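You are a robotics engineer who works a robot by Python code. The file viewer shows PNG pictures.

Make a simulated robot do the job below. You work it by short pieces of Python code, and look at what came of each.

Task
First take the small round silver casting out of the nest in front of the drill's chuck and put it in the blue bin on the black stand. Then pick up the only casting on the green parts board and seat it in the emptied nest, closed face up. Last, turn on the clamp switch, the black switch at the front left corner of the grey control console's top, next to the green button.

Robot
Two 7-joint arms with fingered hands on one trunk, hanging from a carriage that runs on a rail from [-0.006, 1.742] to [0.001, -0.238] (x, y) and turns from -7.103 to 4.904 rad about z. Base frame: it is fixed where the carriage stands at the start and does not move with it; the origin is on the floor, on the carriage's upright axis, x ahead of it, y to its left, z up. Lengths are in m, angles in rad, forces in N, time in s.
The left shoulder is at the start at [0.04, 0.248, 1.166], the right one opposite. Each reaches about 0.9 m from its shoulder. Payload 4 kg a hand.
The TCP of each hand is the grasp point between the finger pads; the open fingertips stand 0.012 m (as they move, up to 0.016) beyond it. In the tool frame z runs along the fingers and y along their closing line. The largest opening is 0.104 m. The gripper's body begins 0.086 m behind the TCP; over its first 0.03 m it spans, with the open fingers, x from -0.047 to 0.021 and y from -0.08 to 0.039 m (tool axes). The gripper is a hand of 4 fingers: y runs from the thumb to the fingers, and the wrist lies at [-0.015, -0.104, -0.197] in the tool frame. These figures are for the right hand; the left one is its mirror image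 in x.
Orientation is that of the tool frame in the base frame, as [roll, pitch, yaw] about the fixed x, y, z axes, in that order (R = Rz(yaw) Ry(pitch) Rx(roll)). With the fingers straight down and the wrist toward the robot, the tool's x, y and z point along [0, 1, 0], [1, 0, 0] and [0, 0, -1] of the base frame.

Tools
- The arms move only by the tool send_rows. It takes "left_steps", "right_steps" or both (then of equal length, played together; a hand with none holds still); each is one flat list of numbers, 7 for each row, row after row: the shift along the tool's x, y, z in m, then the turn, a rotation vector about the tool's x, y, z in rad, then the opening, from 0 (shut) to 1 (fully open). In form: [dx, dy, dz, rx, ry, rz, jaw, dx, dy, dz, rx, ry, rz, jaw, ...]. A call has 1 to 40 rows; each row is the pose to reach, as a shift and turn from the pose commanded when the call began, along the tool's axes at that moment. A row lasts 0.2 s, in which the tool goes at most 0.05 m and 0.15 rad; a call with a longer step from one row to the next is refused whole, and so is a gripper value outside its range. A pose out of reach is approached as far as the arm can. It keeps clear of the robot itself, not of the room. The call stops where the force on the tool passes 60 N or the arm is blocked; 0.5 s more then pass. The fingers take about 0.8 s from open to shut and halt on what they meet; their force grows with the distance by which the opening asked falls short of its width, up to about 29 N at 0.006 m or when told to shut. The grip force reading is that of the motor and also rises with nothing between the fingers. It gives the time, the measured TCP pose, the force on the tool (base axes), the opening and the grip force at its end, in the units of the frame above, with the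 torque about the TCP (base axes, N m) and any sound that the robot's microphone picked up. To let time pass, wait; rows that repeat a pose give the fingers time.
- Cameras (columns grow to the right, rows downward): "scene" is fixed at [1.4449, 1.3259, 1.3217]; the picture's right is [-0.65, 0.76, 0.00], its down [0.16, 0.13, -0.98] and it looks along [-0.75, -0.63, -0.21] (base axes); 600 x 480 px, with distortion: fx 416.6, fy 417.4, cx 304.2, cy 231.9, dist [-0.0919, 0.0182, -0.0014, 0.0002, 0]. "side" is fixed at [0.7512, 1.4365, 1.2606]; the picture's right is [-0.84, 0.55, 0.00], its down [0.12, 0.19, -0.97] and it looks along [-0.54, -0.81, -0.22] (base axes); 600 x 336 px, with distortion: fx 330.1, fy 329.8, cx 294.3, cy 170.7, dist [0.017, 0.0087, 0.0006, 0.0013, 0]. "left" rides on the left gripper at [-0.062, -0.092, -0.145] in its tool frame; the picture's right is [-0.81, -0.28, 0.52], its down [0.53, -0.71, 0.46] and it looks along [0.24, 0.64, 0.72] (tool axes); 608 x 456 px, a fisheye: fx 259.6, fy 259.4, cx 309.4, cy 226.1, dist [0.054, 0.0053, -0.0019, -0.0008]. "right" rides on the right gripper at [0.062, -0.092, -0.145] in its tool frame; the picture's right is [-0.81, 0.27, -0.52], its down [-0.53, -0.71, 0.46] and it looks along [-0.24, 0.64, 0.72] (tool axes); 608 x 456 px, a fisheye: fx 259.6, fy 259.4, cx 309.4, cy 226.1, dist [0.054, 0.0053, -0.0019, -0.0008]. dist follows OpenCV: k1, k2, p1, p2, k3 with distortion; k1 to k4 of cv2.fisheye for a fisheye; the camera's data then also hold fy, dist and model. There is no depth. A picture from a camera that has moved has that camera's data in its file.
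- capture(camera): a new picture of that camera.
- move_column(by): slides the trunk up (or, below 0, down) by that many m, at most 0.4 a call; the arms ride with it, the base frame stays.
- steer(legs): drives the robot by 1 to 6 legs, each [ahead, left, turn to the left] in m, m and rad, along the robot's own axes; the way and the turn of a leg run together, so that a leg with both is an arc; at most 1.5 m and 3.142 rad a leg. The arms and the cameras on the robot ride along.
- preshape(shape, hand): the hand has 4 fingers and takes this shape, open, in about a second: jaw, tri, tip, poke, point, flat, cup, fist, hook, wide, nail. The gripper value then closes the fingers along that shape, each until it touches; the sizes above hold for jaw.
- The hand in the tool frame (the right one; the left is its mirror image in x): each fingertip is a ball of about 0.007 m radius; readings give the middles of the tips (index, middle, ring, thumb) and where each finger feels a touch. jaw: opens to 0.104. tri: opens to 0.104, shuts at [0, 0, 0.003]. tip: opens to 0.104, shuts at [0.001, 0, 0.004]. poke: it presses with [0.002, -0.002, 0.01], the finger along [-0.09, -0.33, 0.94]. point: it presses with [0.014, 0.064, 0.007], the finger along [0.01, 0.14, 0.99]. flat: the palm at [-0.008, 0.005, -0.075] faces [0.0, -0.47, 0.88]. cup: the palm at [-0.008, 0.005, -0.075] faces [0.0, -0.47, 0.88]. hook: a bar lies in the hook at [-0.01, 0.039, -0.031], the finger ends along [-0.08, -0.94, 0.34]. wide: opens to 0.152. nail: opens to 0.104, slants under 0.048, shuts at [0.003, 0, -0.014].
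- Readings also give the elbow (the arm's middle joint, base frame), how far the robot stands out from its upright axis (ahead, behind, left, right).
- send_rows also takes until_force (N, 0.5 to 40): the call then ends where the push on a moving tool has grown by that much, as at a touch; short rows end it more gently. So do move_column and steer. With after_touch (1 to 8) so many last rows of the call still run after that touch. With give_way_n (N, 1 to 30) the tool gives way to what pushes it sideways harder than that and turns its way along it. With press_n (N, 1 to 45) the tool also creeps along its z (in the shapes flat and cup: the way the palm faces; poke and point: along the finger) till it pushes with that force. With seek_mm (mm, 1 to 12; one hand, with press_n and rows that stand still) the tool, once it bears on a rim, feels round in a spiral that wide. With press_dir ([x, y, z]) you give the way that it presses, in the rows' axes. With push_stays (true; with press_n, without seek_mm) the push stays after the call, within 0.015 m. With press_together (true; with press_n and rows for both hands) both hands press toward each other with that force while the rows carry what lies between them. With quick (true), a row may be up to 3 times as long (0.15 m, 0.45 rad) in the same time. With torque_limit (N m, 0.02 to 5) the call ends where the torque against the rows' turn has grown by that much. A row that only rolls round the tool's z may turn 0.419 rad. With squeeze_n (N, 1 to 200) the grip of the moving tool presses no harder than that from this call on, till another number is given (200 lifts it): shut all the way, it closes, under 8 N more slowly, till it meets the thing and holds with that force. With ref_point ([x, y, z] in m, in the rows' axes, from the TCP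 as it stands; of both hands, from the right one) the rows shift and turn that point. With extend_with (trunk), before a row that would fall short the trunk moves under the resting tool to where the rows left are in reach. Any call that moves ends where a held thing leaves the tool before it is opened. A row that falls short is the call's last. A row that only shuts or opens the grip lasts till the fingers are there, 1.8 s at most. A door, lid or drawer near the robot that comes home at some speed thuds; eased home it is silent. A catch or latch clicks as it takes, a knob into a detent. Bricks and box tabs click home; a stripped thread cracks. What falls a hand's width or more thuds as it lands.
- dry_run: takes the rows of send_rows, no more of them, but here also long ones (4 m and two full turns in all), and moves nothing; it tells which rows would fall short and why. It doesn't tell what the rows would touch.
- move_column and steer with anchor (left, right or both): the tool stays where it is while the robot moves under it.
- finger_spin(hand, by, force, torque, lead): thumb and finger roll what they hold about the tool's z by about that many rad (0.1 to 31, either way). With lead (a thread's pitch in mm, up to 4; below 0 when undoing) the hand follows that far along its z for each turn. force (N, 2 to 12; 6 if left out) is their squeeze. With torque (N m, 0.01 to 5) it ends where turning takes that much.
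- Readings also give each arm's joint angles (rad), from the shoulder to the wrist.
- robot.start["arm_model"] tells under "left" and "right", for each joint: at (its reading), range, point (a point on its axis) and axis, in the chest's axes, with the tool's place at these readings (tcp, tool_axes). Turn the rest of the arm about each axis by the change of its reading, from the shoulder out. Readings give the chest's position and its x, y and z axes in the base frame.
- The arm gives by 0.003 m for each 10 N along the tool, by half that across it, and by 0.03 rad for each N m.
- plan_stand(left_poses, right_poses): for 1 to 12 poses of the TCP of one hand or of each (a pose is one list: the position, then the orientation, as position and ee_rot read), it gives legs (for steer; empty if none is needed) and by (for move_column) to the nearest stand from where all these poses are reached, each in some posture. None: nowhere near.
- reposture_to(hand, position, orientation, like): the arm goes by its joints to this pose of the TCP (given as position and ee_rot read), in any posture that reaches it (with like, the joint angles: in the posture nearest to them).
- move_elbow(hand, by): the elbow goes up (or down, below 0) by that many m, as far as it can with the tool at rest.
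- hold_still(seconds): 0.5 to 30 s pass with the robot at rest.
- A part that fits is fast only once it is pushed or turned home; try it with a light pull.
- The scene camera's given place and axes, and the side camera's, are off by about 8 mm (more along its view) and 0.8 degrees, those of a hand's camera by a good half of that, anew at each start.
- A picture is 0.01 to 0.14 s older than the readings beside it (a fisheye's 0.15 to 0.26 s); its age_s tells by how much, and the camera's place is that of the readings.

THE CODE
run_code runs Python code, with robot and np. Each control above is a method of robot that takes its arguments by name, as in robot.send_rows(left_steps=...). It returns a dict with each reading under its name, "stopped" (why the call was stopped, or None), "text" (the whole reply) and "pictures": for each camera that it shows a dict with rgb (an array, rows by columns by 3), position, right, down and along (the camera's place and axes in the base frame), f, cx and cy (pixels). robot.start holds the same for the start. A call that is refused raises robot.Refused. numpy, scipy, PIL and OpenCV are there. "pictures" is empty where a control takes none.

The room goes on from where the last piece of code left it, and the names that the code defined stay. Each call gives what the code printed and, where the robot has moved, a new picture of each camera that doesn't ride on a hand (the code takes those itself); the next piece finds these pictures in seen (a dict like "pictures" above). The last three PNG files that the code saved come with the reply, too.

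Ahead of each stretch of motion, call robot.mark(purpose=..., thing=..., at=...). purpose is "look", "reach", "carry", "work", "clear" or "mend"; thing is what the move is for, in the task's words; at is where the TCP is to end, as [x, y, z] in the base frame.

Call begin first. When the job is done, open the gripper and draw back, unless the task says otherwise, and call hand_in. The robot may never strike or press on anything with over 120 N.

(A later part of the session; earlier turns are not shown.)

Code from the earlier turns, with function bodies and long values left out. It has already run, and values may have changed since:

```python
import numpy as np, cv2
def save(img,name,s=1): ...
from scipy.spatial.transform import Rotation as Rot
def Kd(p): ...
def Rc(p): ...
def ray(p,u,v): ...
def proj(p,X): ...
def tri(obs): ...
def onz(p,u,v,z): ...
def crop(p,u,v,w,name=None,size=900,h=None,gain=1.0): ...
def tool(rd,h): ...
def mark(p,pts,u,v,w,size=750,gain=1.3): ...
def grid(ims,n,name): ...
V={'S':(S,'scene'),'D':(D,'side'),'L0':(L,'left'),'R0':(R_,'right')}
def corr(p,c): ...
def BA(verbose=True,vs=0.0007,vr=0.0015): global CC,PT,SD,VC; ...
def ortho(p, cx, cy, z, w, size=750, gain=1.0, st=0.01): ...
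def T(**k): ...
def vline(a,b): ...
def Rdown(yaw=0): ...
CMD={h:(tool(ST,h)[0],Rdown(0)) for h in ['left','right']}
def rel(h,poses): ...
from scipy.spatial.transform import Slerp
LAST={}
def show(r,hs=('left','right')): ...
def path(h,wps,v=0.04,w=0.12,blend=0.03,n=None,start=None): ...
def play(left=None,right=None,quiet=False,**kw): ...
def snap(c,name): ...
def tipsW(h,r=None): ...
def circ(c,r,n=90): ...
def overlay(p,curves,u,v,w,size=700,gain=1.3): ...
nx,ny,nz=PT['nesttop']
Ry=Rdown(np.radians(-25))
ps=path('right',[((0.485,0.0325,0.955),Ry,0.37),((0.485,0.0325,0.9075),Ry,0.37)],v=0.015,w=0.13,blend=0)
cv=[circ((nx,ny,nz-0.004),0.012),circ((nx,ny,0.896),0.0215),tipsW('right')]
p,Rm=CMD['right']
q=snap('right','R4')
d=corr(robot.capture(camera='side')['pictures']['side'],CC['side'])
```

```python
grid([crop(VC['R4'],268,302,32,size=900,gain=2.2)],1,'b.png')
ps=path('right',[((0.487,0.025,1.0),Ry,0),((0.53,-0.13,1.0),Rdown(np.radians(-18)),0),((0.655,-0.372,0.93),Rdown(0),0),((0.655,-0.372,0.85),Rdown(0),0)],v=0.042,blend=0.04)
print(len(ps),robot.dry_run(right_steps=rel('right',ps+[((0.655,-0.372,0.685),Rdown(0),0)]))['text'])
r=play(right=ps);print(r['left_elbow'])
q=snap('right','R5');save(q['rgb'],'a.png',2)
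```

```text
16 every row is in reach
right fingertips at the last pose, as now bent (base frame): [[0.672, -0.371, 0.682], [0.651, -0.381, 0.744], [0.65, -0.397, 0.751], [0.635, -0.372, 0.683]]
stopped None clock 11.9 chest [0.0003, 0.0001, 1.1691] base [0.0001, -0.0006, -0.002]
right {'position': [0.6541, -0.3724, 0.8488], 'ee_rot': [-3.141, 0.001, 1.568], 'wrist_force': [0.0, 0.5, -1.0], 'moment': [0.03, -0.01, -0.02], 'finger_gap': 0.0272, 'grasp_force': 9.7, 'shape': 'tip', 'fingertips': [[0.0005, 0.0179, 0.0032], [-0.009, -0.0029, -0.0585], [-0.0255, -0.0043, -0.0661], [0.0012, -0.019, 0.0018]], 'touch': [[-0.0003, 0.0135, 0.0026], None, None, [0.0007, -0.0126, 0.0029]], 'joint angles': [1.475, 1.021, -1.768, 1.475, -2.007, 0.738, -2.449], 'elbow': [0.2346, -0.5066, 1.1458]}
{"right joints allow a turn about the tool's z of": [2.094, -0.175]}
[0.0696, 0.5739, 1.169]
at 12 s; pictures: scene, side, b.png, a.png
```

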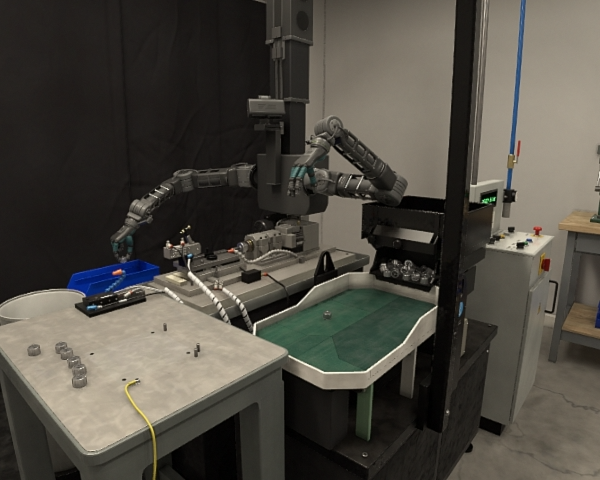

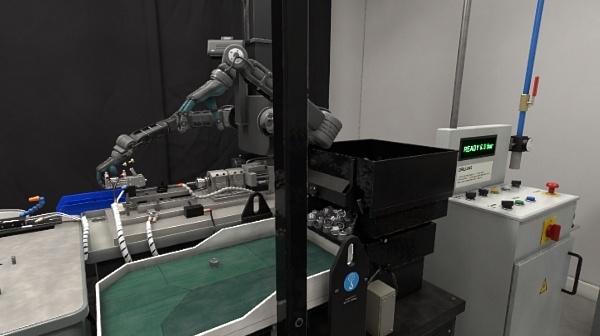

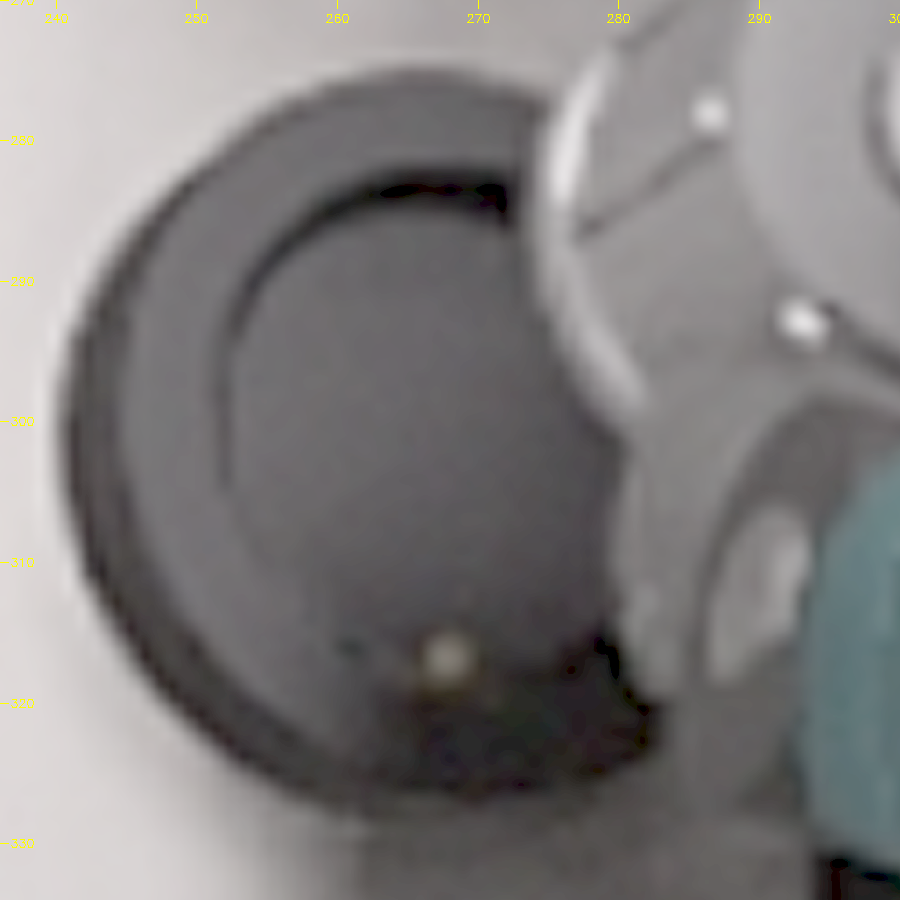

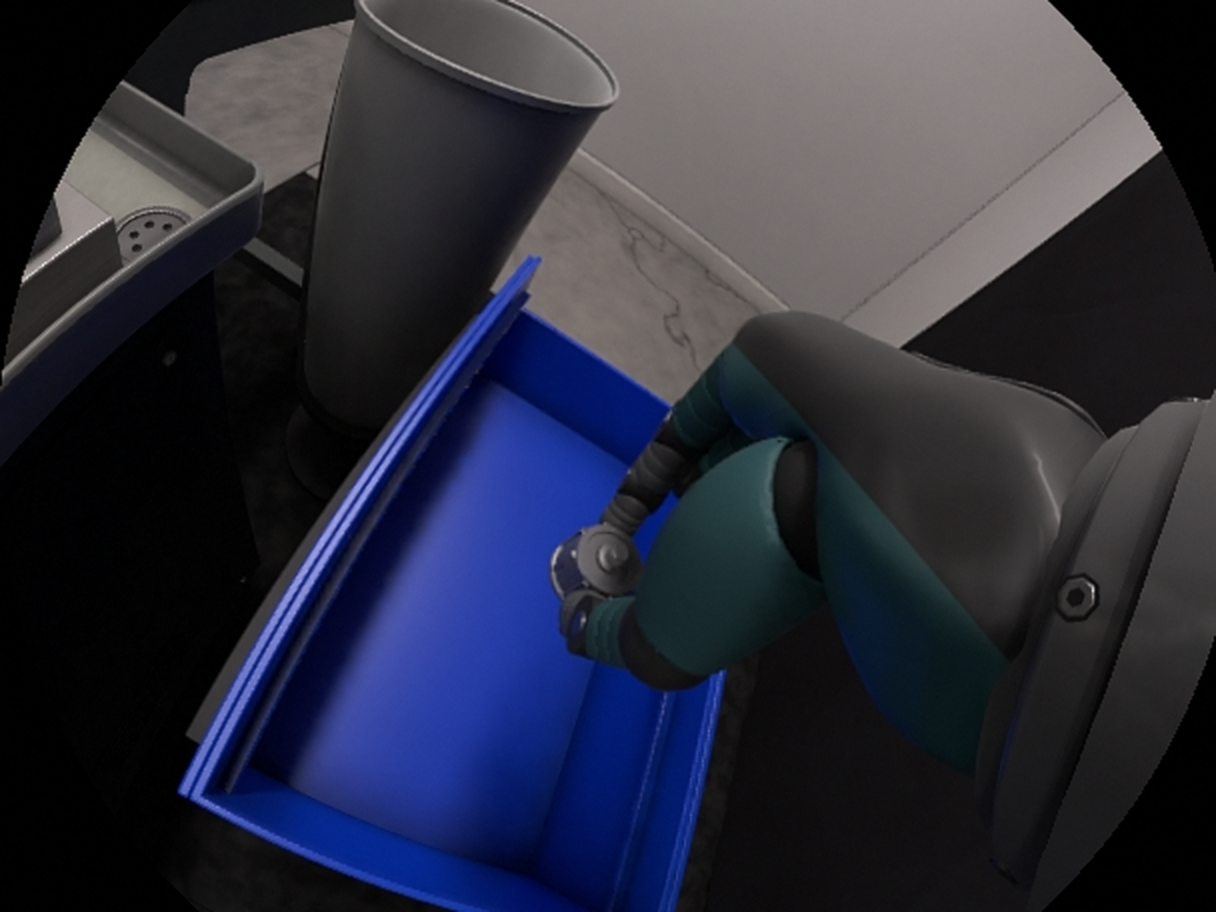

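```python
q=VC['R5']
print(proj(q,PT['binD']),proj(q,PT['binA']))
print('floor corner',T(R0=(348,396.5),R5=(267.5,436)))
for z in (0.69,0.68,0.67): print(z,onz(q,267.5,436,z),onz(q,296,333,z),onz(q,241,188,z),onz(q,142,393,z), onz(VC['R0'],359,343,z),onz(VC['R0'],348,396.5,z))
print('pin', [onz(VC['R4'],267.8,316.7,z) for z in (0.897,0.894,0.891)])
l=snap('left','L1')
grid([ortho(VC['R4'],0.485,0.033,0.896,0.03,gain=2.2,st=0.005),ortho(l,0.485,0.033,0.896,0.03,gain=2.2,st=0.005)],2,'a.png')
```

```text
[[ 87.8966 396.891 ]] [[267.5496 127.532 ]]
floor corner (array([ 0.5489, -0.4556,  0.6862]), [0.0065, 0.0065])
0.69 [ 0.5443 -0.4587  0.69  ] [ 0.6748 -0.4513  0.69  ] [ 0.8285 -0.2953  0.69  ] [ 0.5377 -0.3166  0.69  ] [ 0.7349 -0.4438  0.69  ] [ 0.5528 -0.4469  0.69  ]
0.68 [ 0.5433 -0.4635  0.68  ] [ 0.6782 -0.4559  0.68  ] [ 0.837  -0.2947  0.68  ] [ 0.5365 -0.3168  0.68  ] [ 0.7391 -0.4518  0.68  ] [ 0.5543 -0.4549  0.68  ]
0.67 [ 0.5423 -0.4684  0.67  ] [ 0.6815 -0.4605  0.67  ] [ 0.8455 -0.2941  0.67  ] [ 0.5352 -0.3169  0.67  ] [ 0.7433 -0.4598  0.67  ] [ 0.5558 -0.463   0.67  ]
pin [array([0.4714, 0.0362, 0.897 ]), array([0.472, 0.035, 0.894]), array([0.4725, 0.0337, 0.891 ])]
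at 12 s; pictures: a.png
```

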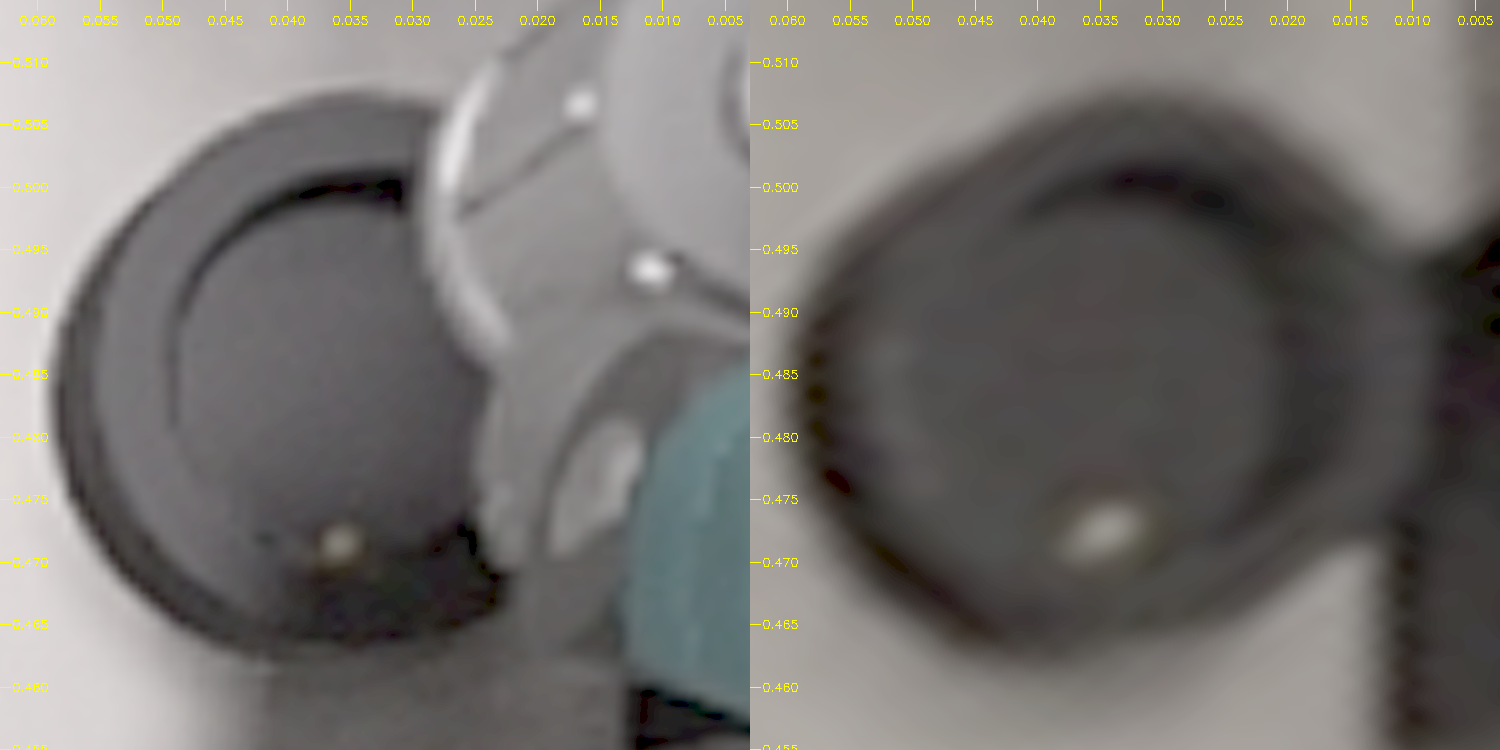

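```python
ims=[]
for v in ['R0','R1','R2','R3','L0']:
    o=ortho(VC[v],0.485,0.033,0.896,0.025,size=600,gain=2.0 if v!='R0' else 1,st=0.005)
    cv2.circle(o,(int(300-(0.0358-0.033)*300/0.025),int(300-(0.4715-0.485)*300/0.025)),22,(255,0,0),1);ims.append(o)
ims.append(crop(VC['R5'],298,282,30,size=600,gain=1.8))
grid(ims,3,'a.png')
```

```text
at 12 s; pictures: a.png
```

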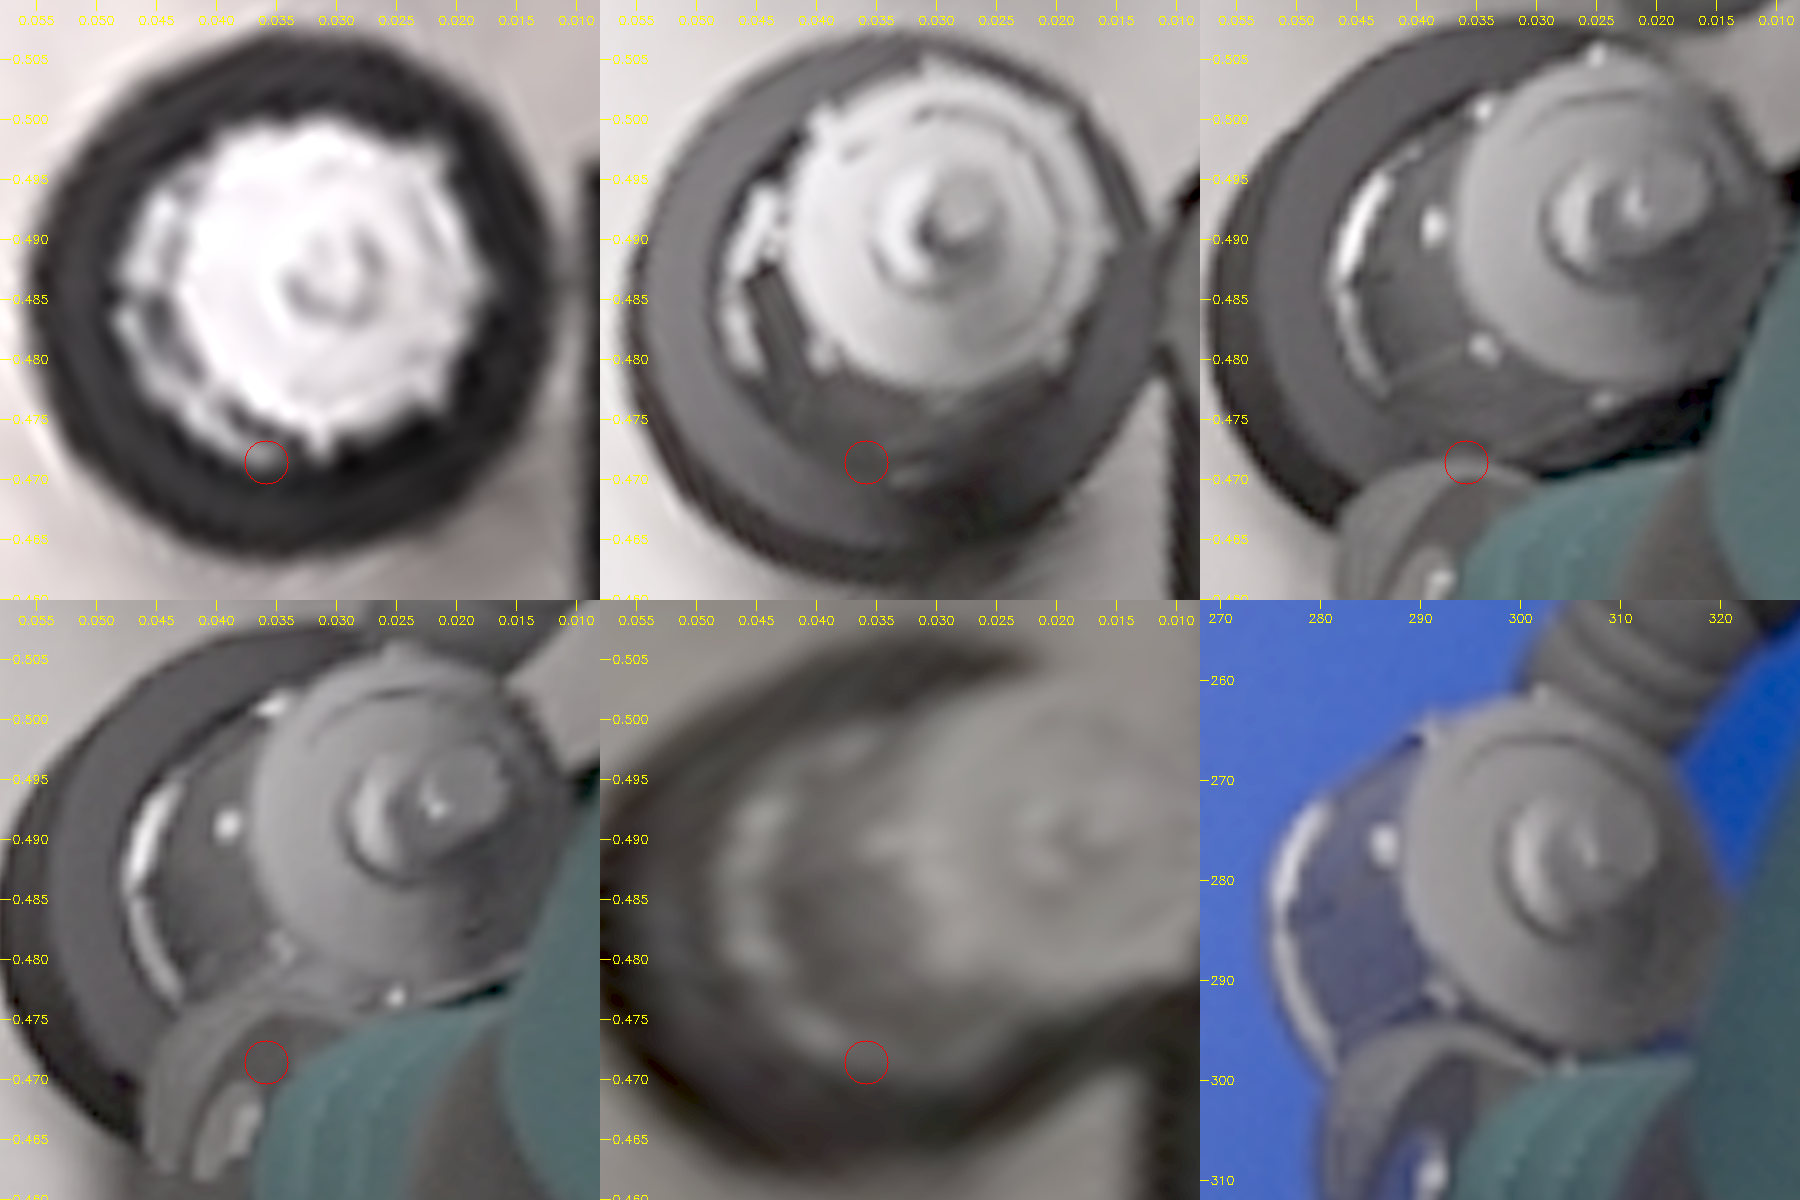

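```python
R0_=Rdown(0)
r=play(right=path('right',[((0.655,-0.376,0.712),R0_,0)],v=0.035),quiet=True);print(r['stopped'],r['right_position'],r['right_wrist_force'],r['left_elbow'],r['chest position'])
if not r['stopped']:
    r=play(right=[((0.655,-0.376,z),R0_,0) for z in np.arange(0.708,0.675,-0.004)],until_force=2.5)
q=snap('right','R6');save(q['rgb'],'a.png',1.5)
```

```text
None [0.6542, -0.3746, 0.7121] [-0.8, 0.3, -0.2] [0.0696, 0.5739, 1.169] [0.0004, 0.0001, 1.1691]
stopped stopped in row 8 (right hand): the force on the tool changed by as much as was asked; the commanded pose now lies on the row's line, as far along as the tool got clock 15.8 chest [0.0005, 0.0001, 1.1691] base [0.0001, -0.0006, -0.002]
right {'position': [0.6561, -0.3755, 0.6871], 'ee_rot': [-3.141, 0.001, 1.568], 'wrist_force': [0.0, -0.1, -1.1], 'moment': [0.04, -0.01, 0.03], 'finger_gap': 0.0265, 'grasp_force': 10.3, 'shape': 'tip', 'fingertips': [[-0.0004, 0.0171, 0.0016], [-0.009, -0.0029, -0.0585], [-0.0255, -0.0043, -0.0661], [-0.0006, -0.0195, 0.002]], 'touch': [[0.0004, 0.0146, 0.003], None, None, [0.0, -0.0134, 0.0019]], 'joint angles': [1.194, 0.824, -1.801, 1.143, -2.131, 0.443, -2.367], 'elbow': [0.2634, -0.4647, 1.076]}
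{"right joints allow a turn about the tool's z of": [1.571, 0.0]}
at 16 s; pictures: scene, side, a.png
```

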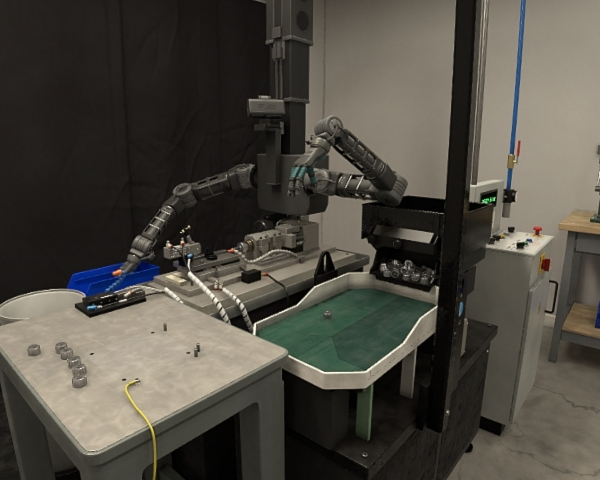

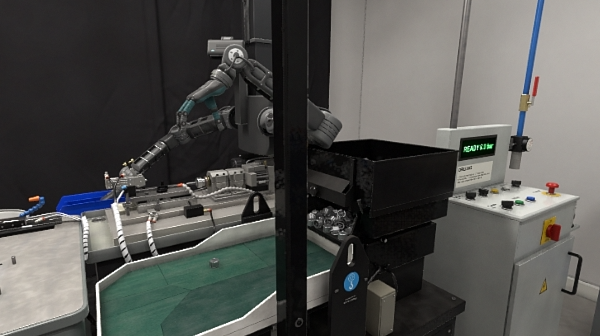

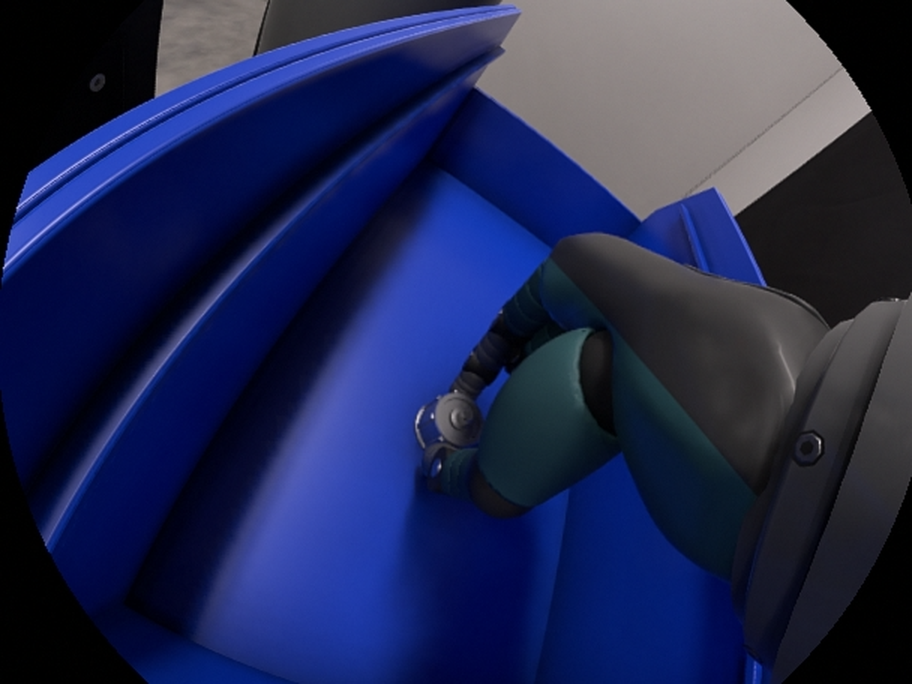

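```python
robot.mark(purpose='clear',thing='casting in the blue bin',at=[0.655,-0.376,0.937])
p,Rm=CMD['right']
r=play(right=[(p,Rm,0.45)],quiet=True);print(r['right_finger_gap'],r['right_position'],r['right_wrist_force'],r.get('right_touch'),[k for k in r if 'sound' in k or 'heard' in k])
r=robot.move_column(by=0.25,anchor='left');show(r)
CMD['right']=(p+np.array([0,0,0.25]),Rm)
q=snap('right','R7');save(q['rgb'],'a.png',1.5)
```

```text
0.0465 [0.6562, -0.3755, 0.6875] [0.8, -0.4, 0.0] None []
stopped None clock 21.4 chest [0.0008, -0.0007, 1.4171] base [0.0001, -0.0006, -0.002]
left {'position': [0.4436, 0.468, 1.1798], 'ee_rot': [-3.141, -0.001, 1.571], 'wrist_force': [-0.2, -0.4, 0.2], 'moment': [0.0, 0.0, 0.0], 'finger_gap': 0.1039, 'grasp_force': 0.0, 'shape': 'jaw', 'fingertips': [[-0.0051, 0.0577, 0.003], [0.0114, 0.059, 0.0045], [0.0279, 0.0596, 0.0005], [0.0003, -0.058, 0.0025]], 'joint angles': [-0.215, 0.873, 0.513, 2.129, 0.951, -1.44, 0.141], 'elbow': [0.0259, 0.5044, 1.2217]}
right {'position': [0.6547, -0.3745, 0.9365], 'ee_rot': [-3.141, 0.001, 1.568], 'wrist_force': [0.3, -0.2, 0.3], 'moment': [0.02, 0.01, -0.01], 'finger_gap': 0.0466, 'grasp_force': 0.0, 'shape': 'tip', 'fingertips': [[0.0002, 0.0299, 0.0044], [-0.0089, -0.0037, -0.0476], [-0.0255, -0.0071, -0.0556], [0.0003, -0.0311, 0.0031]], 'joint angles': [1.194, 0.829, -1.794, 1.152, -2.135, 0.449, -2.367], 'elbow': [0.2639, -0.4658, 1.3214]}
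{'the left forearm leant on something, up to 17 N': ''}
at 21 s; pictures: scene, side, a.png
```

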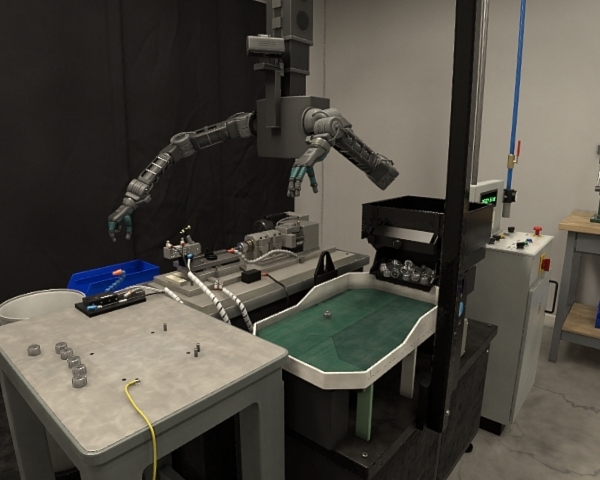

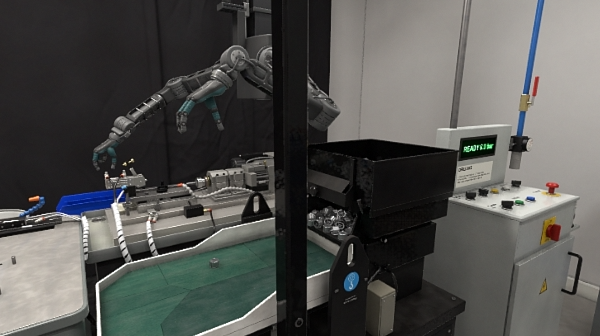

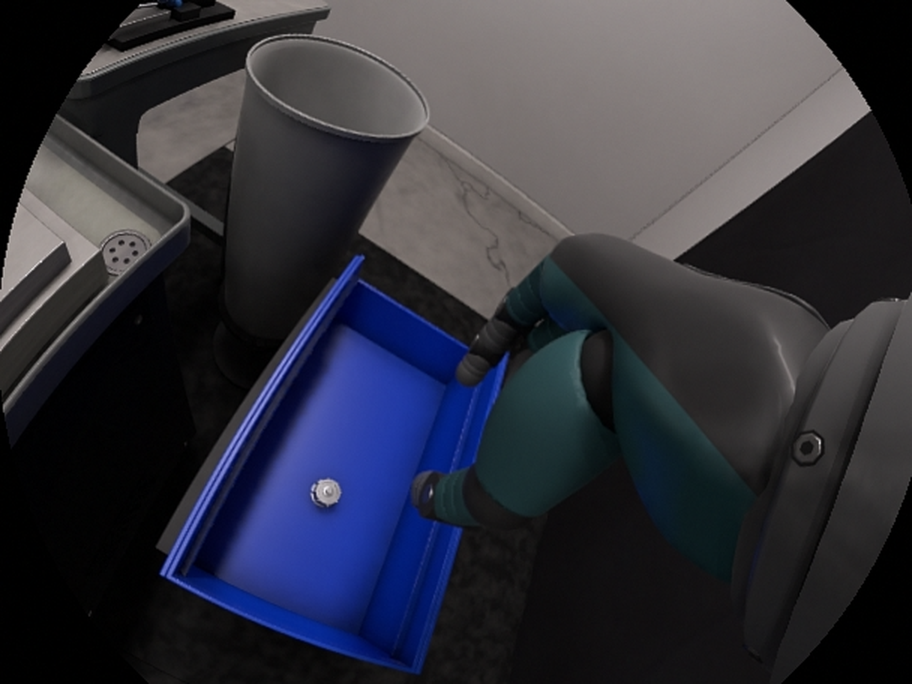

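```python
print(r['text'])
AM=robot.start['arm_model']
def fk(h,q):
    m=AM[h];Rr=np.eye(3);t=np.zeros(3);pts=[];axs=[]
    for i in range(7):
        a=np.array(m['axis'][i]);a/=np.linalg.norm(a);p=np.array(m['point'][i])
        pts.append(Rr@p+t);axs.append(Rr@a)
        Ri=Rot.from_rotvec(a*(q[i]-m['at'][i])).as_matrix()
        t=t+Rr@(p-Ri@p);Rr=Rr@Ri
    return Rr@np.array(m['tcp'])+t,Rr@np.array(m['tool_axes']).T,np.array(pts),np.array(axs)
def ikstep(h,q,p,Rm,kn=0.0,it=6,W=None,qref=None):
    q=np.array(q,float);rg=np.array(AM[h]['range']);mid=rg.mean(1) if qref is None else qref;hw=(rg[:,1]-rg[:,0])/2
    for k in range(it):
        x,Rx,pts,ax=fk(h,q);J=np.vstack([np.cross(ax,x-pts).T,ax.T])
        e=np.concatenate([p-x,Rot.from_matrix(Rm@Rx.T).as_rotvec()])
        Ji=J.T@np.linalg.inv(J@J.T+1e-5*np.eye(6));dq=Ji@e
        if k==0 and kn: dq+=(np.eye(7)-Ji@J)@(kn*(mid-q)/hw**2)
        q=np.clip(q+dq,rg[:,0],rg[:,1])
    return q
def sim(h,q,chest,wps,kn=0.0,n=20):
    x,Rx,_,_=fk(h,q);out=[]
    for p,Rm in wps:
        p=np.array(p)-chest;sl=Slerp([0,1],Rot.from_matrix([Rx,Rm]))
        for s in np.linspace(0,1,n+1)[1:]:
            q=ikstep(h,q,x+(p-x)*s,sl(s).as_matrix(),kn,it=3);out.append(q)
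        x,Rx=p,Rm
    return out
c0=np.array([0.001,0,1.1665])
for kn in (0,0.02,0.1):
    print('kn',kn)
    print(sim('left',AM['left']['at'],c0+[0,0,.25],[((0.4436,0.468,1.18),Rdown(0))],kn)[-1],'obs [-0.215, 0.873, 0.513, 2.129, 0.951, -1.44, 0.141]')
    print(sim('right',AM['right']['at'],c0,[((0.485,0.032,0.985),Rdown(0))],kn)[-1],'obs [1.703, 0.358, -1.649, 1.943, -2.112, 1.515, -1.522]')
    print(sim('right',[1.642, 0.218, -1.679, 1.822, -2.107, 1.749, -1.131],c0,[((0.487,0.025,1.0),Ry),((0.53,-0.13,1.0),Rdown(np.radians(-18))),((0.655,-0.372,0.93),Rdown(0)),((0.655,-0.372,0.85),Rdown(0))],kn,n=5)[-1],'obs [1.475, 1.021, -1.768, 1.475, -2.007, 0.738, -2.449]')
grid([crop(seen['scene'],330,150,100,size=750,gain=1.5),crop(seen['side'],290,100,100,size=750,gain=1.5)],2,'a.png')
```

```text
clock: 21.4
left_position: [0.4436, 0.468, 1.1798]
left_ee_rot: [-3.141, -0.001, 1.571]
left_wrist_force: [-0.2, -0.4, 0.2]
left_moment: [0.0, 0.0, 0.0]
left_finger_gap: 0.1039
left_grasp_force: 0.0
left_shape: jaw
left_fingertips: [[-0.0051, 0.0577, 0.003], [0.0114, 0.059, 0.0045], [0.0279, 0.0596, 0.0005], [0.0003, -0.058, 0.0025]]
left_joint angles: [-0.215, 0.873, 0.513, 2.129, 0.951, -1.44, 0.141]
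left_elbow: [0.0259, 0.5044, 1.2217]
right_position: [0.6547, -0.3745, 0.9365]
right_ee_rot: [-3.141, 0.001, 1.568]
right_wrist_force: [0.3, -0.2, 0.3]
right_moment: [0.02, 0.01, -0.01]
right_finger_gap: 0.0466
right_grasp_force: 0.0
right_shape: tip
right_fingertips: [[0.0002, 0.0299, 0.0044], [-0.0089, -0.0037, -0.0476], [-0.0255, -0.0071, -0.0556], [0.0003, -0.0311, 0.0031]]
right_joint angles: [1.194, 0.829, -1.794, 1.152, -2.135, 0.449, -2.367]
right_elbow: [0.2639, -0.4658, 1.3214]
the left forearm leant on something, up to 17 N
trunk travel left (down, up): [-0.542, 0.221]
robot x, y, heading: [0.0001, -0.0006, -0.002]
stands out: [0.708, 0.094, 0.58, 0.538]
chest position: [0.0008, -0.0007, 1.4171]
chest axes: [[1.0, 0.0, 0.0], [0.0, 1.0, 0.0], [0.0, 0.0, 1.0]]
kn 0
[-0.2075  0.8631  0.5158  2.1323  0.9474 -1.4519  0.1344] obs [-0.215, 0.873, 0.513, 2.129, 0.951, -1.44, 0.141]
[ 1.6974  0.3607 -1.645   1.9488 -2.118   1.52   -1.5207] obs [1.703, 0.358, -1.649, 1.943, -2.112, 1.515, -1.522]
[ 1.4732  1.0252 -1.7547  1.4779 -2.0022  0.7481 -2.4598] obs [1.475, 1.021, -1.768, 1.475, -2.007, 0.738, -2.449]
kn 0.02
[-0.2058  0.8611  0.5155  2.1323  0.9463 -1.4536  0.1332] obs [-0.215, 0.873, 0.513, 2.129, 0.951, -1.44, 0.141]
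[ 1.7156  0.3593 -1.6618  1.9488 -2.1064  1.5063 -1.5125] obs [1.703, 0.358, -1.649, 1.943, -2.112, 1.515, -1.522]
[ 1.4685  1.0257 -1.7482  1.4779 -2.0038  0.7502 -2.4612] obs [1.475, 1.021, -1.768, 1.475, -2.007, 0.738, -2.449]
kn 0.1
[-0.2057  0.861   0.5155  2.1323  0.9462 -1.4536  0.1331] obs [-0.215, 0.873, 0.513, 2.129, 0.951, -1.44, 0.141]
[ 1.768   0.3536 -1.71    1.9488 -2.0734  1.4663 -1.4895] obs [1.703, 0.358, -1.649, 1.943, -2.112, 1.515, -1.522]
[ 1.4432  1.0278 -1.7129  1.4779 -2.0128  0.7614 -2.4688] obs [1.475, 1.021, -1.768, 1.475, -2.007, 0.738, -2.449]
at 21 s; pictures: a.png
```

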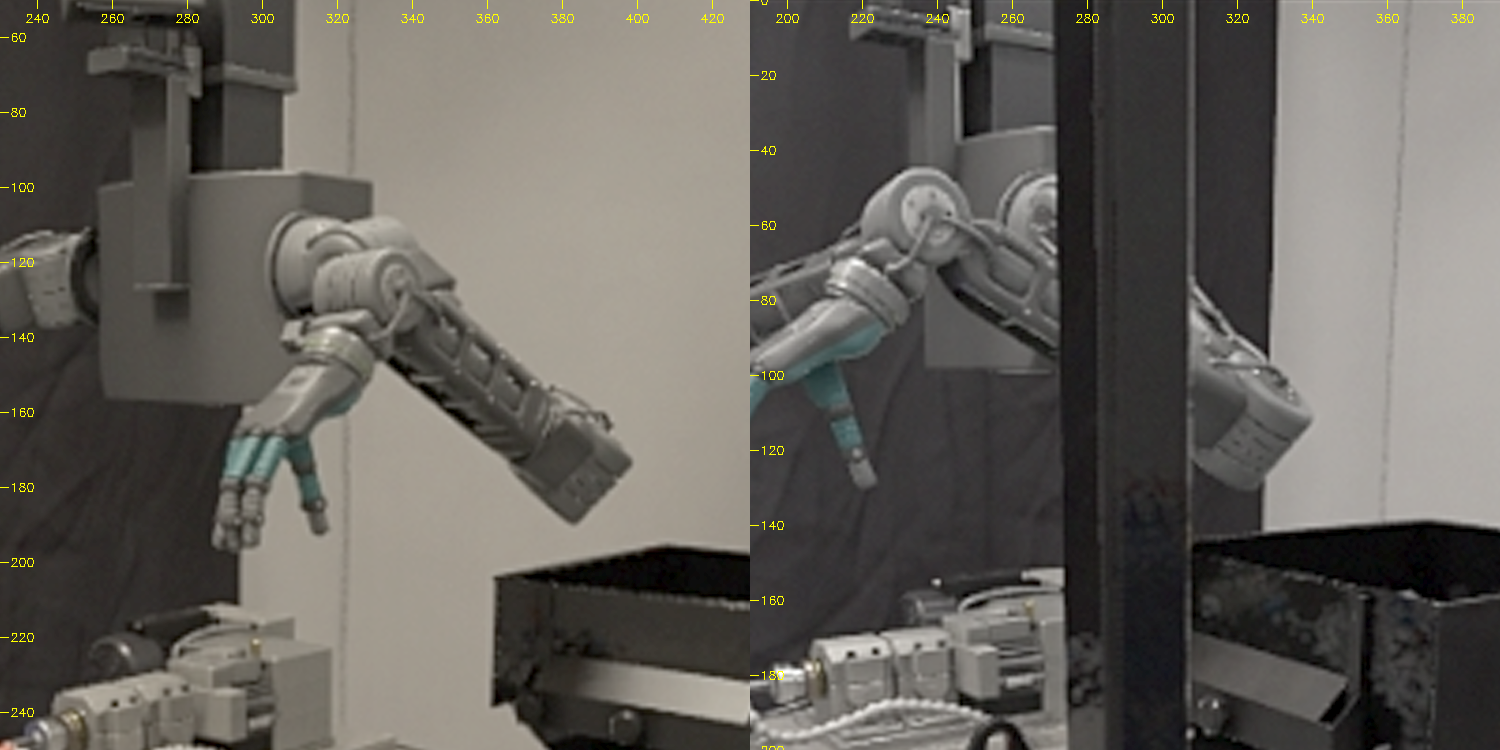

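```python
print('trunk bottom',T(S=(258,156),D=(237,98)))
BOX={'hopper':((-0.30,0.44,0.7),(0.125,0.87,1.108)),'post':((0.40,0.92,0.3),(0.48,1.0,3)),'pipe':((-0.52,0.665,1.0),(-0.475,0.71,3)),
'bluepipe':((-0.96,0.70,0.9),(-0.88,0.78,3)),'display':((-0.88,0.66,0.8),(-0.35,0.76,1.16)),'console':((-0.84,0.66,0),(-0.38,1.01,0.895)),
'drill':((-0.2,-0.06,0.7),(0.33,0.13,1.0)),'clamp':((0.55,0.01,0.85),(0.70,0.056,1.04)),'lug':((0.18,0.39,0.7),(0.30,0.415,0.94)),'chute':((0.1,0.55,0.7),(0.25,0.8,1.03))}
def dbox(Pp,b):
    lo,hi=np.array(b[0]),np.array(b[1]);return np.linalg.norm(np.maximum(0,np.maximum(lo-Pp,Pp-hi)),axis=-1)
def spheres(h,q,chest,head=0,hand=True):
    x,Rx,pts,_=fk(h,q);o=[];sg=1 if h=='right' else -1
    for s in np.linspace(0,1,6): o.append((*(pts[1]+(pts[3]-pts[1])*s),0.06))
    o.append((*pts[3],0.078))
    for s in np.linspace(0,1,7): o.append((*(pts[3]+(pts[5]-pts[3])*s),0.055))
    o.append((*(x+Rx@[-0.012*sg,-0.06,-0.135]),0.05));o.append((*(x+Rx@[0.062*sg,-0.092,-0.15]),0.03))
    if hand: o.append((*(x+Rx@[-0.012*sg,0.0,-0.075]),0.055));o.append((*x,0.02))
    o=np.array(o);o[:,:3]=o[:,:3]@Rot.from_euler('z',head).as_matrix().T+chest;return o
def clear(h,qs,chest,head=0,hand=True):
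    res={}
    for q in qs:
        o=spheres(h,q,chest,head,hand)
        for n,b in BOX.items(): res[n]=min(res.get(n,9),float((dbox(o[:,:3],b)-o[:,3]).min()))
    return {k:round(v,3) for k,v in res.items() if v<0.15}
def swivel(h,q,dz):
    q=np.array(q,float);x,Rx,pts,ax=fk(h,q);z0=pts[3][2]
    for k in range(600):
        _,_,pts,ax=fk(h,q)
        if (pts[3][2]-z0-dz)*np.sign(dz)>=0: break
        J=np.vstack([np.cross(ax,x-pts).T,ax.T]);nv=np.linalg.svd(J)[2][-1]
        if (fk(h,q+1e-3*nv)[2][3][2]-pts[3][2])*dz<0: nv=-nv
        q=ikstep(h,q+0.01*nv,x,Rx,it=2)
    return q
ch=np.array(LAST['chest position']);ql=np.array(LAST['left_joint angles'])
Yl=Rdown(np.radians(25))
for dz in (0,0.08,0.12,0.16,0.22):
    q0=swivel('left',ql,dz) if dz else ql
    qs=sim('left',q0,ch,[((0.4645,0.5875,0.90),Yl),((0.4645,0.5875,0.807),Yl)])
    q2=sim('left',qs[-1],ch,[((0.4645,0.5875,0.88),Yl),((0.47,0.35,1.0),Yl),((0.485,0.033,1.0),Yl),((0.485,0.033,0.907),Yl)])
    print(dz,clear('left',qs,ch),fk('left',qs[-1])[2][3]+ch,qs[-1].round(2));print('   ',clear('left',q2,ch,hand=False),fk('left',q2[-1])[2][3]+ch,q2[-1].round(2))
```

```text
trunk bottom (array([ 0.0594, -0.142 ,  1.269 ]), [0.0009, 0.0009])
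0 {'hopper': -0.045, 'lug': 0.09, 'chute': -0.008} [0.0694 0.4175 1.1405] [-0.01  0.53  0.17  1.1   0.51 -0.6   0.07]
    {'hopper': -0.044, 'drill': 0.039, 'clamp': 0.074, 'lug': 0.092, 'chute': -0.007} [0.0891 0.196  1.099 ] [ 0.07 -0.11 -0.57  1.56 -0.61 -1.33  1.05]
0.08 {'hopper': -0.018, 'lug': 0.102, 'chute': -0.013} [0.0686 0.4614 1.1727] [-0.01  0.73 -0.13  1.1   0.58 -0.51  0.37]
    {'hopper': -0.039, 'drill': 0.049, 'clamp': 0.074, 'lug': 0.104, 'chute': -0.011} [0.1282 0.2454 1.1032] [ 0.2   0.06 -0.77  1.56 -0.42 -1.43  1.23]
0.12 {'hopper': 0.001, 'lug': 0.103, 'chute': -0.008} [0.0792 0.4893 1.2019] [ 0.05  0.88 -0.41  1.1   0.59 -0.43  0.63]
    {'hopper': -0.033, 'drill': 0.052, 'clamp': 0.074, 'lug': 0.104, 'chute': -0.006} [0.158  0.2732 1.1141] [ 0.31  0.15 -0.92  1.56 -0.29 -1.48  1.35]
0.16 {'hopper': -0.04, 'drill': 0.141, 'lug': 0.094, 'chute': -0.01} [0.0679 0.4268 1.1463] [-0.01  0.57  0.11  1.1   0.53 -0.58  0.13]
    {'hopper': -0.039, 'drill': 0.045, 'clamp': 0.074, 'lug': 0.096, 'chute': -0.009} [0.0969 0.2074 1.0986] [ 0.1  -0.07 -0.62  1.56 -0.57 -1.36  1.09]
0.22 {'hopper': -0.041, 'drill': 0.09, 'lug': 0.093, 'chute': -0.01} [0.068  0.4259 1.1457] [-0.01  0.57  0.12  1.1   0.53 -0.59  0.12]
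    {'hopper': -0.04, 'drill': 0.044, 'clamp': 0.074, 'lug': 0.096, 'chute': -0.009} [0.0961 0.2063 1.0986] [ 0.09 -0.07 -0.61  1.56 -0.57 -1.35  1.08]
at 21 s; pictures: none, as the robot has not moved
```

```python
def selfmotion(h,q,sign,N=400):
    q=np.array(q,float);x,Rx,_,_=fk(h,q);out=[q];prev=None;rg=np.array(AM[h]['range'])
    for k in range(N):
        _,_,pts,ax=fk(h,q);J=np.vstack([np.cross(ax,x-pts).T,ax.T]);nv=np.linalg.svd(J)[2][-1]
        if prev is None:
            if (fk(h,q+1e-3*nv)[2][3][2]-pts[3][2])*sign<0: nv=-nv
        elif nv@prev<0: nv=-nv
        prev=nv;q=ikstep(h,q+0.02*nv,x,Rx,it=2)
        if (np.minimum(q-rg[:,0],rg[:,1]-q)<0.02).any(): break
        out.append(q)
    return out
sm=selfmotion('left',ql,1)
for q in sm[::10]: print(q.round(2),(fk('left',q)[2][3]+ch).round(3))
```

```text
[-0.22  0.87  0.51  2.13  0.95 -1.44  0.14] [0.025 0.506 1.219]
[-0.32  0.98  0.54  2.13  1.01 -1.34  0.21] [0.013 0.526 1.25 ]
[-0.44  1.08  0.58  2.13  1.07 -1.25  0.26] [0.005 0.541 1.28 ]
[-0.57  1.16  0.65  2.13  1.11 -1.17  0.31] [0.001 0.552 1.309]
[-0.71  1.22  0.75  2.13  1.14 -1.1   0.34] [-0.002  0.56   1.333]
[-0.86  1.27  0.86  2.13  1.17 -1.04  0.37] [-0.003  0.564  1.353]
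[-1.01  1.3   0.97  2.13  1.19 -1.    0.39] [-0.003  0.567  1.369]
at 21 s; pictures: none, as the robot has not moved
```

```python
hov=np.array([0.4645,0.5875,0.90])
qh=sim('left',ql,ch,[(hov,Yl)])[-1]
sm=selfmotion('left',qh,1)
for qt in sm[::12]:
    qi=[ql+(qt-ql)*s for s in np.linspace(0,1,25)]
    tcp=np.array([fk('left',q)[0]+ch for q in qi]);a=tcp[0];u=(hov-a)/np.linalg.norm(hov-a);dev=np.linalg.norm(np.cross(tcp-a,u),axis=1).max()
    qs=sim('left',qt,ch,[((0.4645,0.5875,0.807),Yl)],n=5)
    q2=sim('left',qs[-1],ch,[((0.4645,0.5875,0.88),Yl),((0.47,0.35,1.0),Yl),((0.485,0.033,1.0),Yl),((0.485,0.033,0.907),Yl)],n=8)
    print(qt.round(2),(fk('left',qt)[2][3]+ch).round(2),'dev %.3f'%dev,clear('left',qi,ch));print('     ',clear('left',qs+q2,ch,hand=False),(fk('left',q2[-1])[2][3]+ch).round(2),q2[-1].round(2))
```

```text
[-0.13  0.6   0.27  1.44  0.5  -0.85  0.18] [0.04 0.44 1.15] dev 0.038 {'hopper': -0.034, 'lug': 0.142, 'chute': 0.037}
      {'hopper': -0.045, 'drill': 0.039, 'clamp': 0.074, 'lug': 0.09, 'chute': -0.008} [0.09 0.2  1.1 ] [ 0.07 -0.1  -0.58  1.56 -0.6  -1.33  1.05]
[-0.16  0.72  0.15  1.44  0.55 -0.79  0.32] [0.03 0.47 1.18] dev 0.033 {'hopper': -0.011, 'lug': 0.142, 'chute': 0.041}
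      {'hopper': -0.039, 'drill': 0.047, 'clamp': 0.074, 'lug': 0.097, 'chute': -0.012} [0.11 0.22 1.1 ] [ 0.14 -0.02 -0.68  1.56 -0.51 -1.39  1.14]
[-0.18  0.85  0.03  1.44  0.59 -0.72  0.47] [0.03 0.49 1.2 ] dev 0.033 {'hopper': 0.006, 'lug': 0.142, 'chute': 0.048}
      {'hopper': -0.04, 'drill': 0.048, 'clamp': 0.074, 'lug': 0.101, 'chute': -0.013} [0.13 0.24 1.1 ] [ 0.2   0.05 -0.77  1.56 -0.43 -1.43  1.22]
[-0.17  0.97 -0.1   1.44  0.62 -0.66  0.61] [0.04 0.51 1.23] dev 0.038 {'hopper': 0.025, 'lug': 0.142, 'chute': 0.052}
      {'hopper': -0.037, 'drill': 0.05, 'clamp': 0.074, 'lug': 0.103, 'chute': -0.012} [0.14 0.26 1.11] [ 0.26  0.11 -0.85  1.56 -0.36 -1.46  1.29]
[-0.14  1.08 -0.25  1.44  0.63 -0.6   0.75] [0.05 0.53 1.25] dev 0.047 {'hopper': 0.033, 'lug': 0.142, 'chute': 0.056}
      {'hopper': -0.033, 'drill': 0.052, 'clamp': 0.074, 'lug': 0.103, 'chute': -0.009} [0.16 0.27 1.11] [ 0.31  0.15 -0.91  1.56 -0.3  -1.47  1.35]
[-0.07  1.16 -0.41  1.44  0.63 -0.55  0.88] [0.06 0.54 1.28] dev 0.058 {'hopper': 0.033, 'lug': 0.142, 'chute': 0.061}
      {'hopper': -0.026, 'drill': 0.053, 'clamp': 0.074, 'lug': 0.103, 'chute': -0.005} [0.17 0.28 1.12] [ 0.35  0.18 -0.98  1.56 -0.24 -1.49  1.4 ]
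[ 0.03  1.23 -0.58  1.44  0.61 -0.51  0.99] [0.07 0.55 1.29] dev 0.072 {'hopper': 0.033, 'lug': 0.142, 'chute': 0.064}
      {'hopper': -0.018, 'drill': 0.054, 'clamp': 0.074, 'lug': 0.103, 'chute': -0.001} [0.18 0.29 1.13] [ 0.4   0.21 -1.04  1.56 -0.19 -1.5   1.45]
[ 0.15  1.28 -0.76  1.44  0.6  -0.48  1.08] [0.08 0.55 1.31] dev 0.086 {'hopper': 0.033, 'lug': 0.142, 'chute': 0.067}
      {'hopper': -0.0, 'drill': 0.054, 'clamp': 0.074, 'lug': 0.103, 'chute': 0.004} [0.2  0.3  1.13] [ 0.46  0.24 -1.11  1.55 -0.13 -1.51  1.51]
[ 0.28  1.31 -0.94  1.44  0.58 -0.46  1.16] [0.09 0.55 1.32] dev 0.101 {'hopper': 0.033, 'lug': 0.142, 'chute': 0.069}
      {'hopper': 0.022, 'drill': 0.054, 'clamp': 0.074, 'lug': 0.103, 'chute': 0.008} [0.21 0.31 1.15] [ 0.53  0.27 -1.2   1.55 -0.06 -1.52  1.57]
[ 0.42  1.33 -1.12  1.44  0.56 -0.43  1.24] [0.1  0.56 1.33] dev 0.116 {'hopper': 0.033, 'lug': 0.142, 'chute': 0.071}
      {'hopper': 0.045, 'drill': 0.054, 'clamp': 0.074, 'lug': 0.103, 'chute': 0.012} [0.23 0.31 1.16] [ 0.6   0.3  -1.29  1.55  0.02 -1.52  1.65]
[ 0.56  1.34 -1.29  1.44  0.54 -0.42  1.31] [0.1  0.56 1.33] dev 0.131 {'hopper': 0.033, 'lug': 0.142, 'chute': 0.073}
      {'hopper': 0.054, 'drill': 0.054, 'clamp': 0.074, 'lug': 0.103, 'chute': 0.016} [0.25 0.32 1.18] [ 0.69  0.32 -1.4   1.55  0.1  -1.51  1.73]
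[ 0.71  1.35 -1.47  1.44  0.51 -0.4   1.37] [0.11 0.56 1.34] dev 0.146 {'hopper': 0.033, 'lug': 0.142, 'chute': 0.074}
      {'hopper': 0.062, 'drill': 0.054, 'clamp': 0.074, 'lug': 0.103, 'chute': 0.02} [0.27 0.32 1.19] [ 0.78  0.33 -1.51  1.55  0.18 -1.5   1.81]
[ 0.85  1.35 -1.65  1.44  0.49 -0.39  1.44] [0.12 0.56 1.35] dev 0.160 {'hopper': 0.033, 'lug': 0.142, 'chute': 0.076}
      {'hopper': 0.069, 'drill': 0.054, 'clamp': 0.074, 'lug': 0.103, 'chute': 0.024} [0.28 0.32 1.21] [ 0.88  0.33 -1.63  1.55  0.27 -1.48  1.89]
[ 1.    1.34 -1.82  1.44  0.46 -0.37  1.51] [0.12 0.56 1.36] dev 0.175 {'hopper': 0.033, 'lug': 0.142, 'chute': 0.077}
      {'hopper': 0.076, 'drill': 0.054, 'clamp': 0.074, 'lug': 0.103, 'chute': 0.027} [0.3  0.32 1.23] [ 0.98  0.32 -1.75  1.55  0.35 -1.46  1.97]
[ 1.14  1.33 -1.99  1.44  0.42 -0.36  1.6 ] [0.13 0.56 1.36] dev 0.189 {'hopper': 0.033, 'lug': 0.142, 'chute': 0.077}
      {'hopper': 0.083, 'drill': 0.054, 'clamp': 0.074, 'lug': 0.103, 'chute': 0.028} [0.32 0.31 1.26] [ 1.07  0.29 -1.86  1.55  0.44 -1.42  2.05]
[ 1.27  1.31 -2.16  1.44  0.38 -0.35  1.69] [0.14 0.55 1.37] dev 0.204 {'hopper': 0.033, 'lug': 0.142, 'chute': 0.077}
      {'hopper': 0.089, 'drill': 0.054, 'clamp': 0.074, 'lug': 0.103, 'chute': 0.03} [0.33 0.3  1.28] [ 1.16  0.26 -1.97  1.55  0.52 -1.39  2.13]
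[ 1.39  1.29 -2.33  1.44  0.32 -0.33  1.8 ] [0.15 0.55 1.38] dev 0.219 {'hopper': 0.033, 'lug': 0.142, 'chute': 0.077}
      {'hopper': 0.094, 'drill': 0.054, 'clamp': 0.074, 'lug': 0.103, 'chute': 0.031} [0.34 0.29 1.3 ] [ 1.24  0.23 -2.07  1.55  0.59 -1.34  2.2 ]
[ 1.5   1.25 -2.48  1.44  0.25 -0.32  1.93] [0.16 0.55 1.38] dev 0.235 {'hopper': 0.033, 'lug': 0.142, 'chute': 0.077}
      {'hopper': 0.1, 'drill': 0.054, 'clamp': 0.074, 'lug': 0.103, 'chute': 0.032} [0.35 0.28 1.32] [ 1.31  0.18 -2.16  1.55  0.66 -1.3   2.26]
at 21 s; pictures: none, as the robot has not moved
```

```python
BOX['chute']=((0.1,0.5,0.7),(0.18,0.85,1.04));BOX['tray']=((0.1,0.55,0.7),(0.28,0.85,0.93))
qt=sm[120];print(qt)
tcp=np.array([fk('left',ql+(qt-ql)*s)[0]+ch for s in np.linspace(0,1,9)]);print(tcp)
assert tcp[:,2].min()>0.87
robot.mark(purpose='reach',thing='casting on the green parts board',at=[0.4645,0.5875,0.807])
r=robot.preshape(shape='tip',hand='left')
r=robot.reposture_to(hand='left',position=hov.tolist(),orientation=Rot.from_matrix(Yl).as_euler('xyz').tolist(),like=qt.tolist());show(r,['left'])
CMD['left']=(hov,Yl)
q=snap('left','L2');save(q['rgb'],'a.png',2)
```

```text
[ 0.5622  1.341  -1.2937  1.4365  0.5367 -0.4175  1.3073]
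[[0.4442 0.4676 1.1793]
 [0.4838 0.4425 1.1478]
 [0.5128 0.4246 1.1117]
 [0.5311 0.4177 1.072 ]
 [0.539  0.4243 1.0306]
 [0.5366 0.4457 0.9901]
 [0.5237 0.4816 0.9533]
 [0.4999 0.53   0.9226]
 [0.4645 0.5875 0.9   ]]
stopped None clock 25.8 chest [-0.0011, 0.0002, 1.4207] base [0.0001, -0.0006, -0.002]
left {'position': [0.4644, 0.5876, 0.8992], 'ee_rot': [3.141, 0.002, 2.003], 'wrist_force': [0.5, -0.7, 0.4], 'moment': [-0.03, 0.0, 0.04], 'finger_gap': 0.1039, 'grasp_force': 0.1, 'shape': 'tip', 'fingertips': [[-0.0012, 0.0583, 0.0016], [0.0091, -0.0031, -0.0477], [0.025, -0.0065, -0.0555], [0.0002, -0.0598, 0.0024]], 'joint angles': [0.497, 1.325, -1.218, 1.421, 0.539, -0.414, 1.279], 'elbow': [0.0994, 0.5546, 1.3307]}
at 26 s; pictures: scene, side, a.png
```

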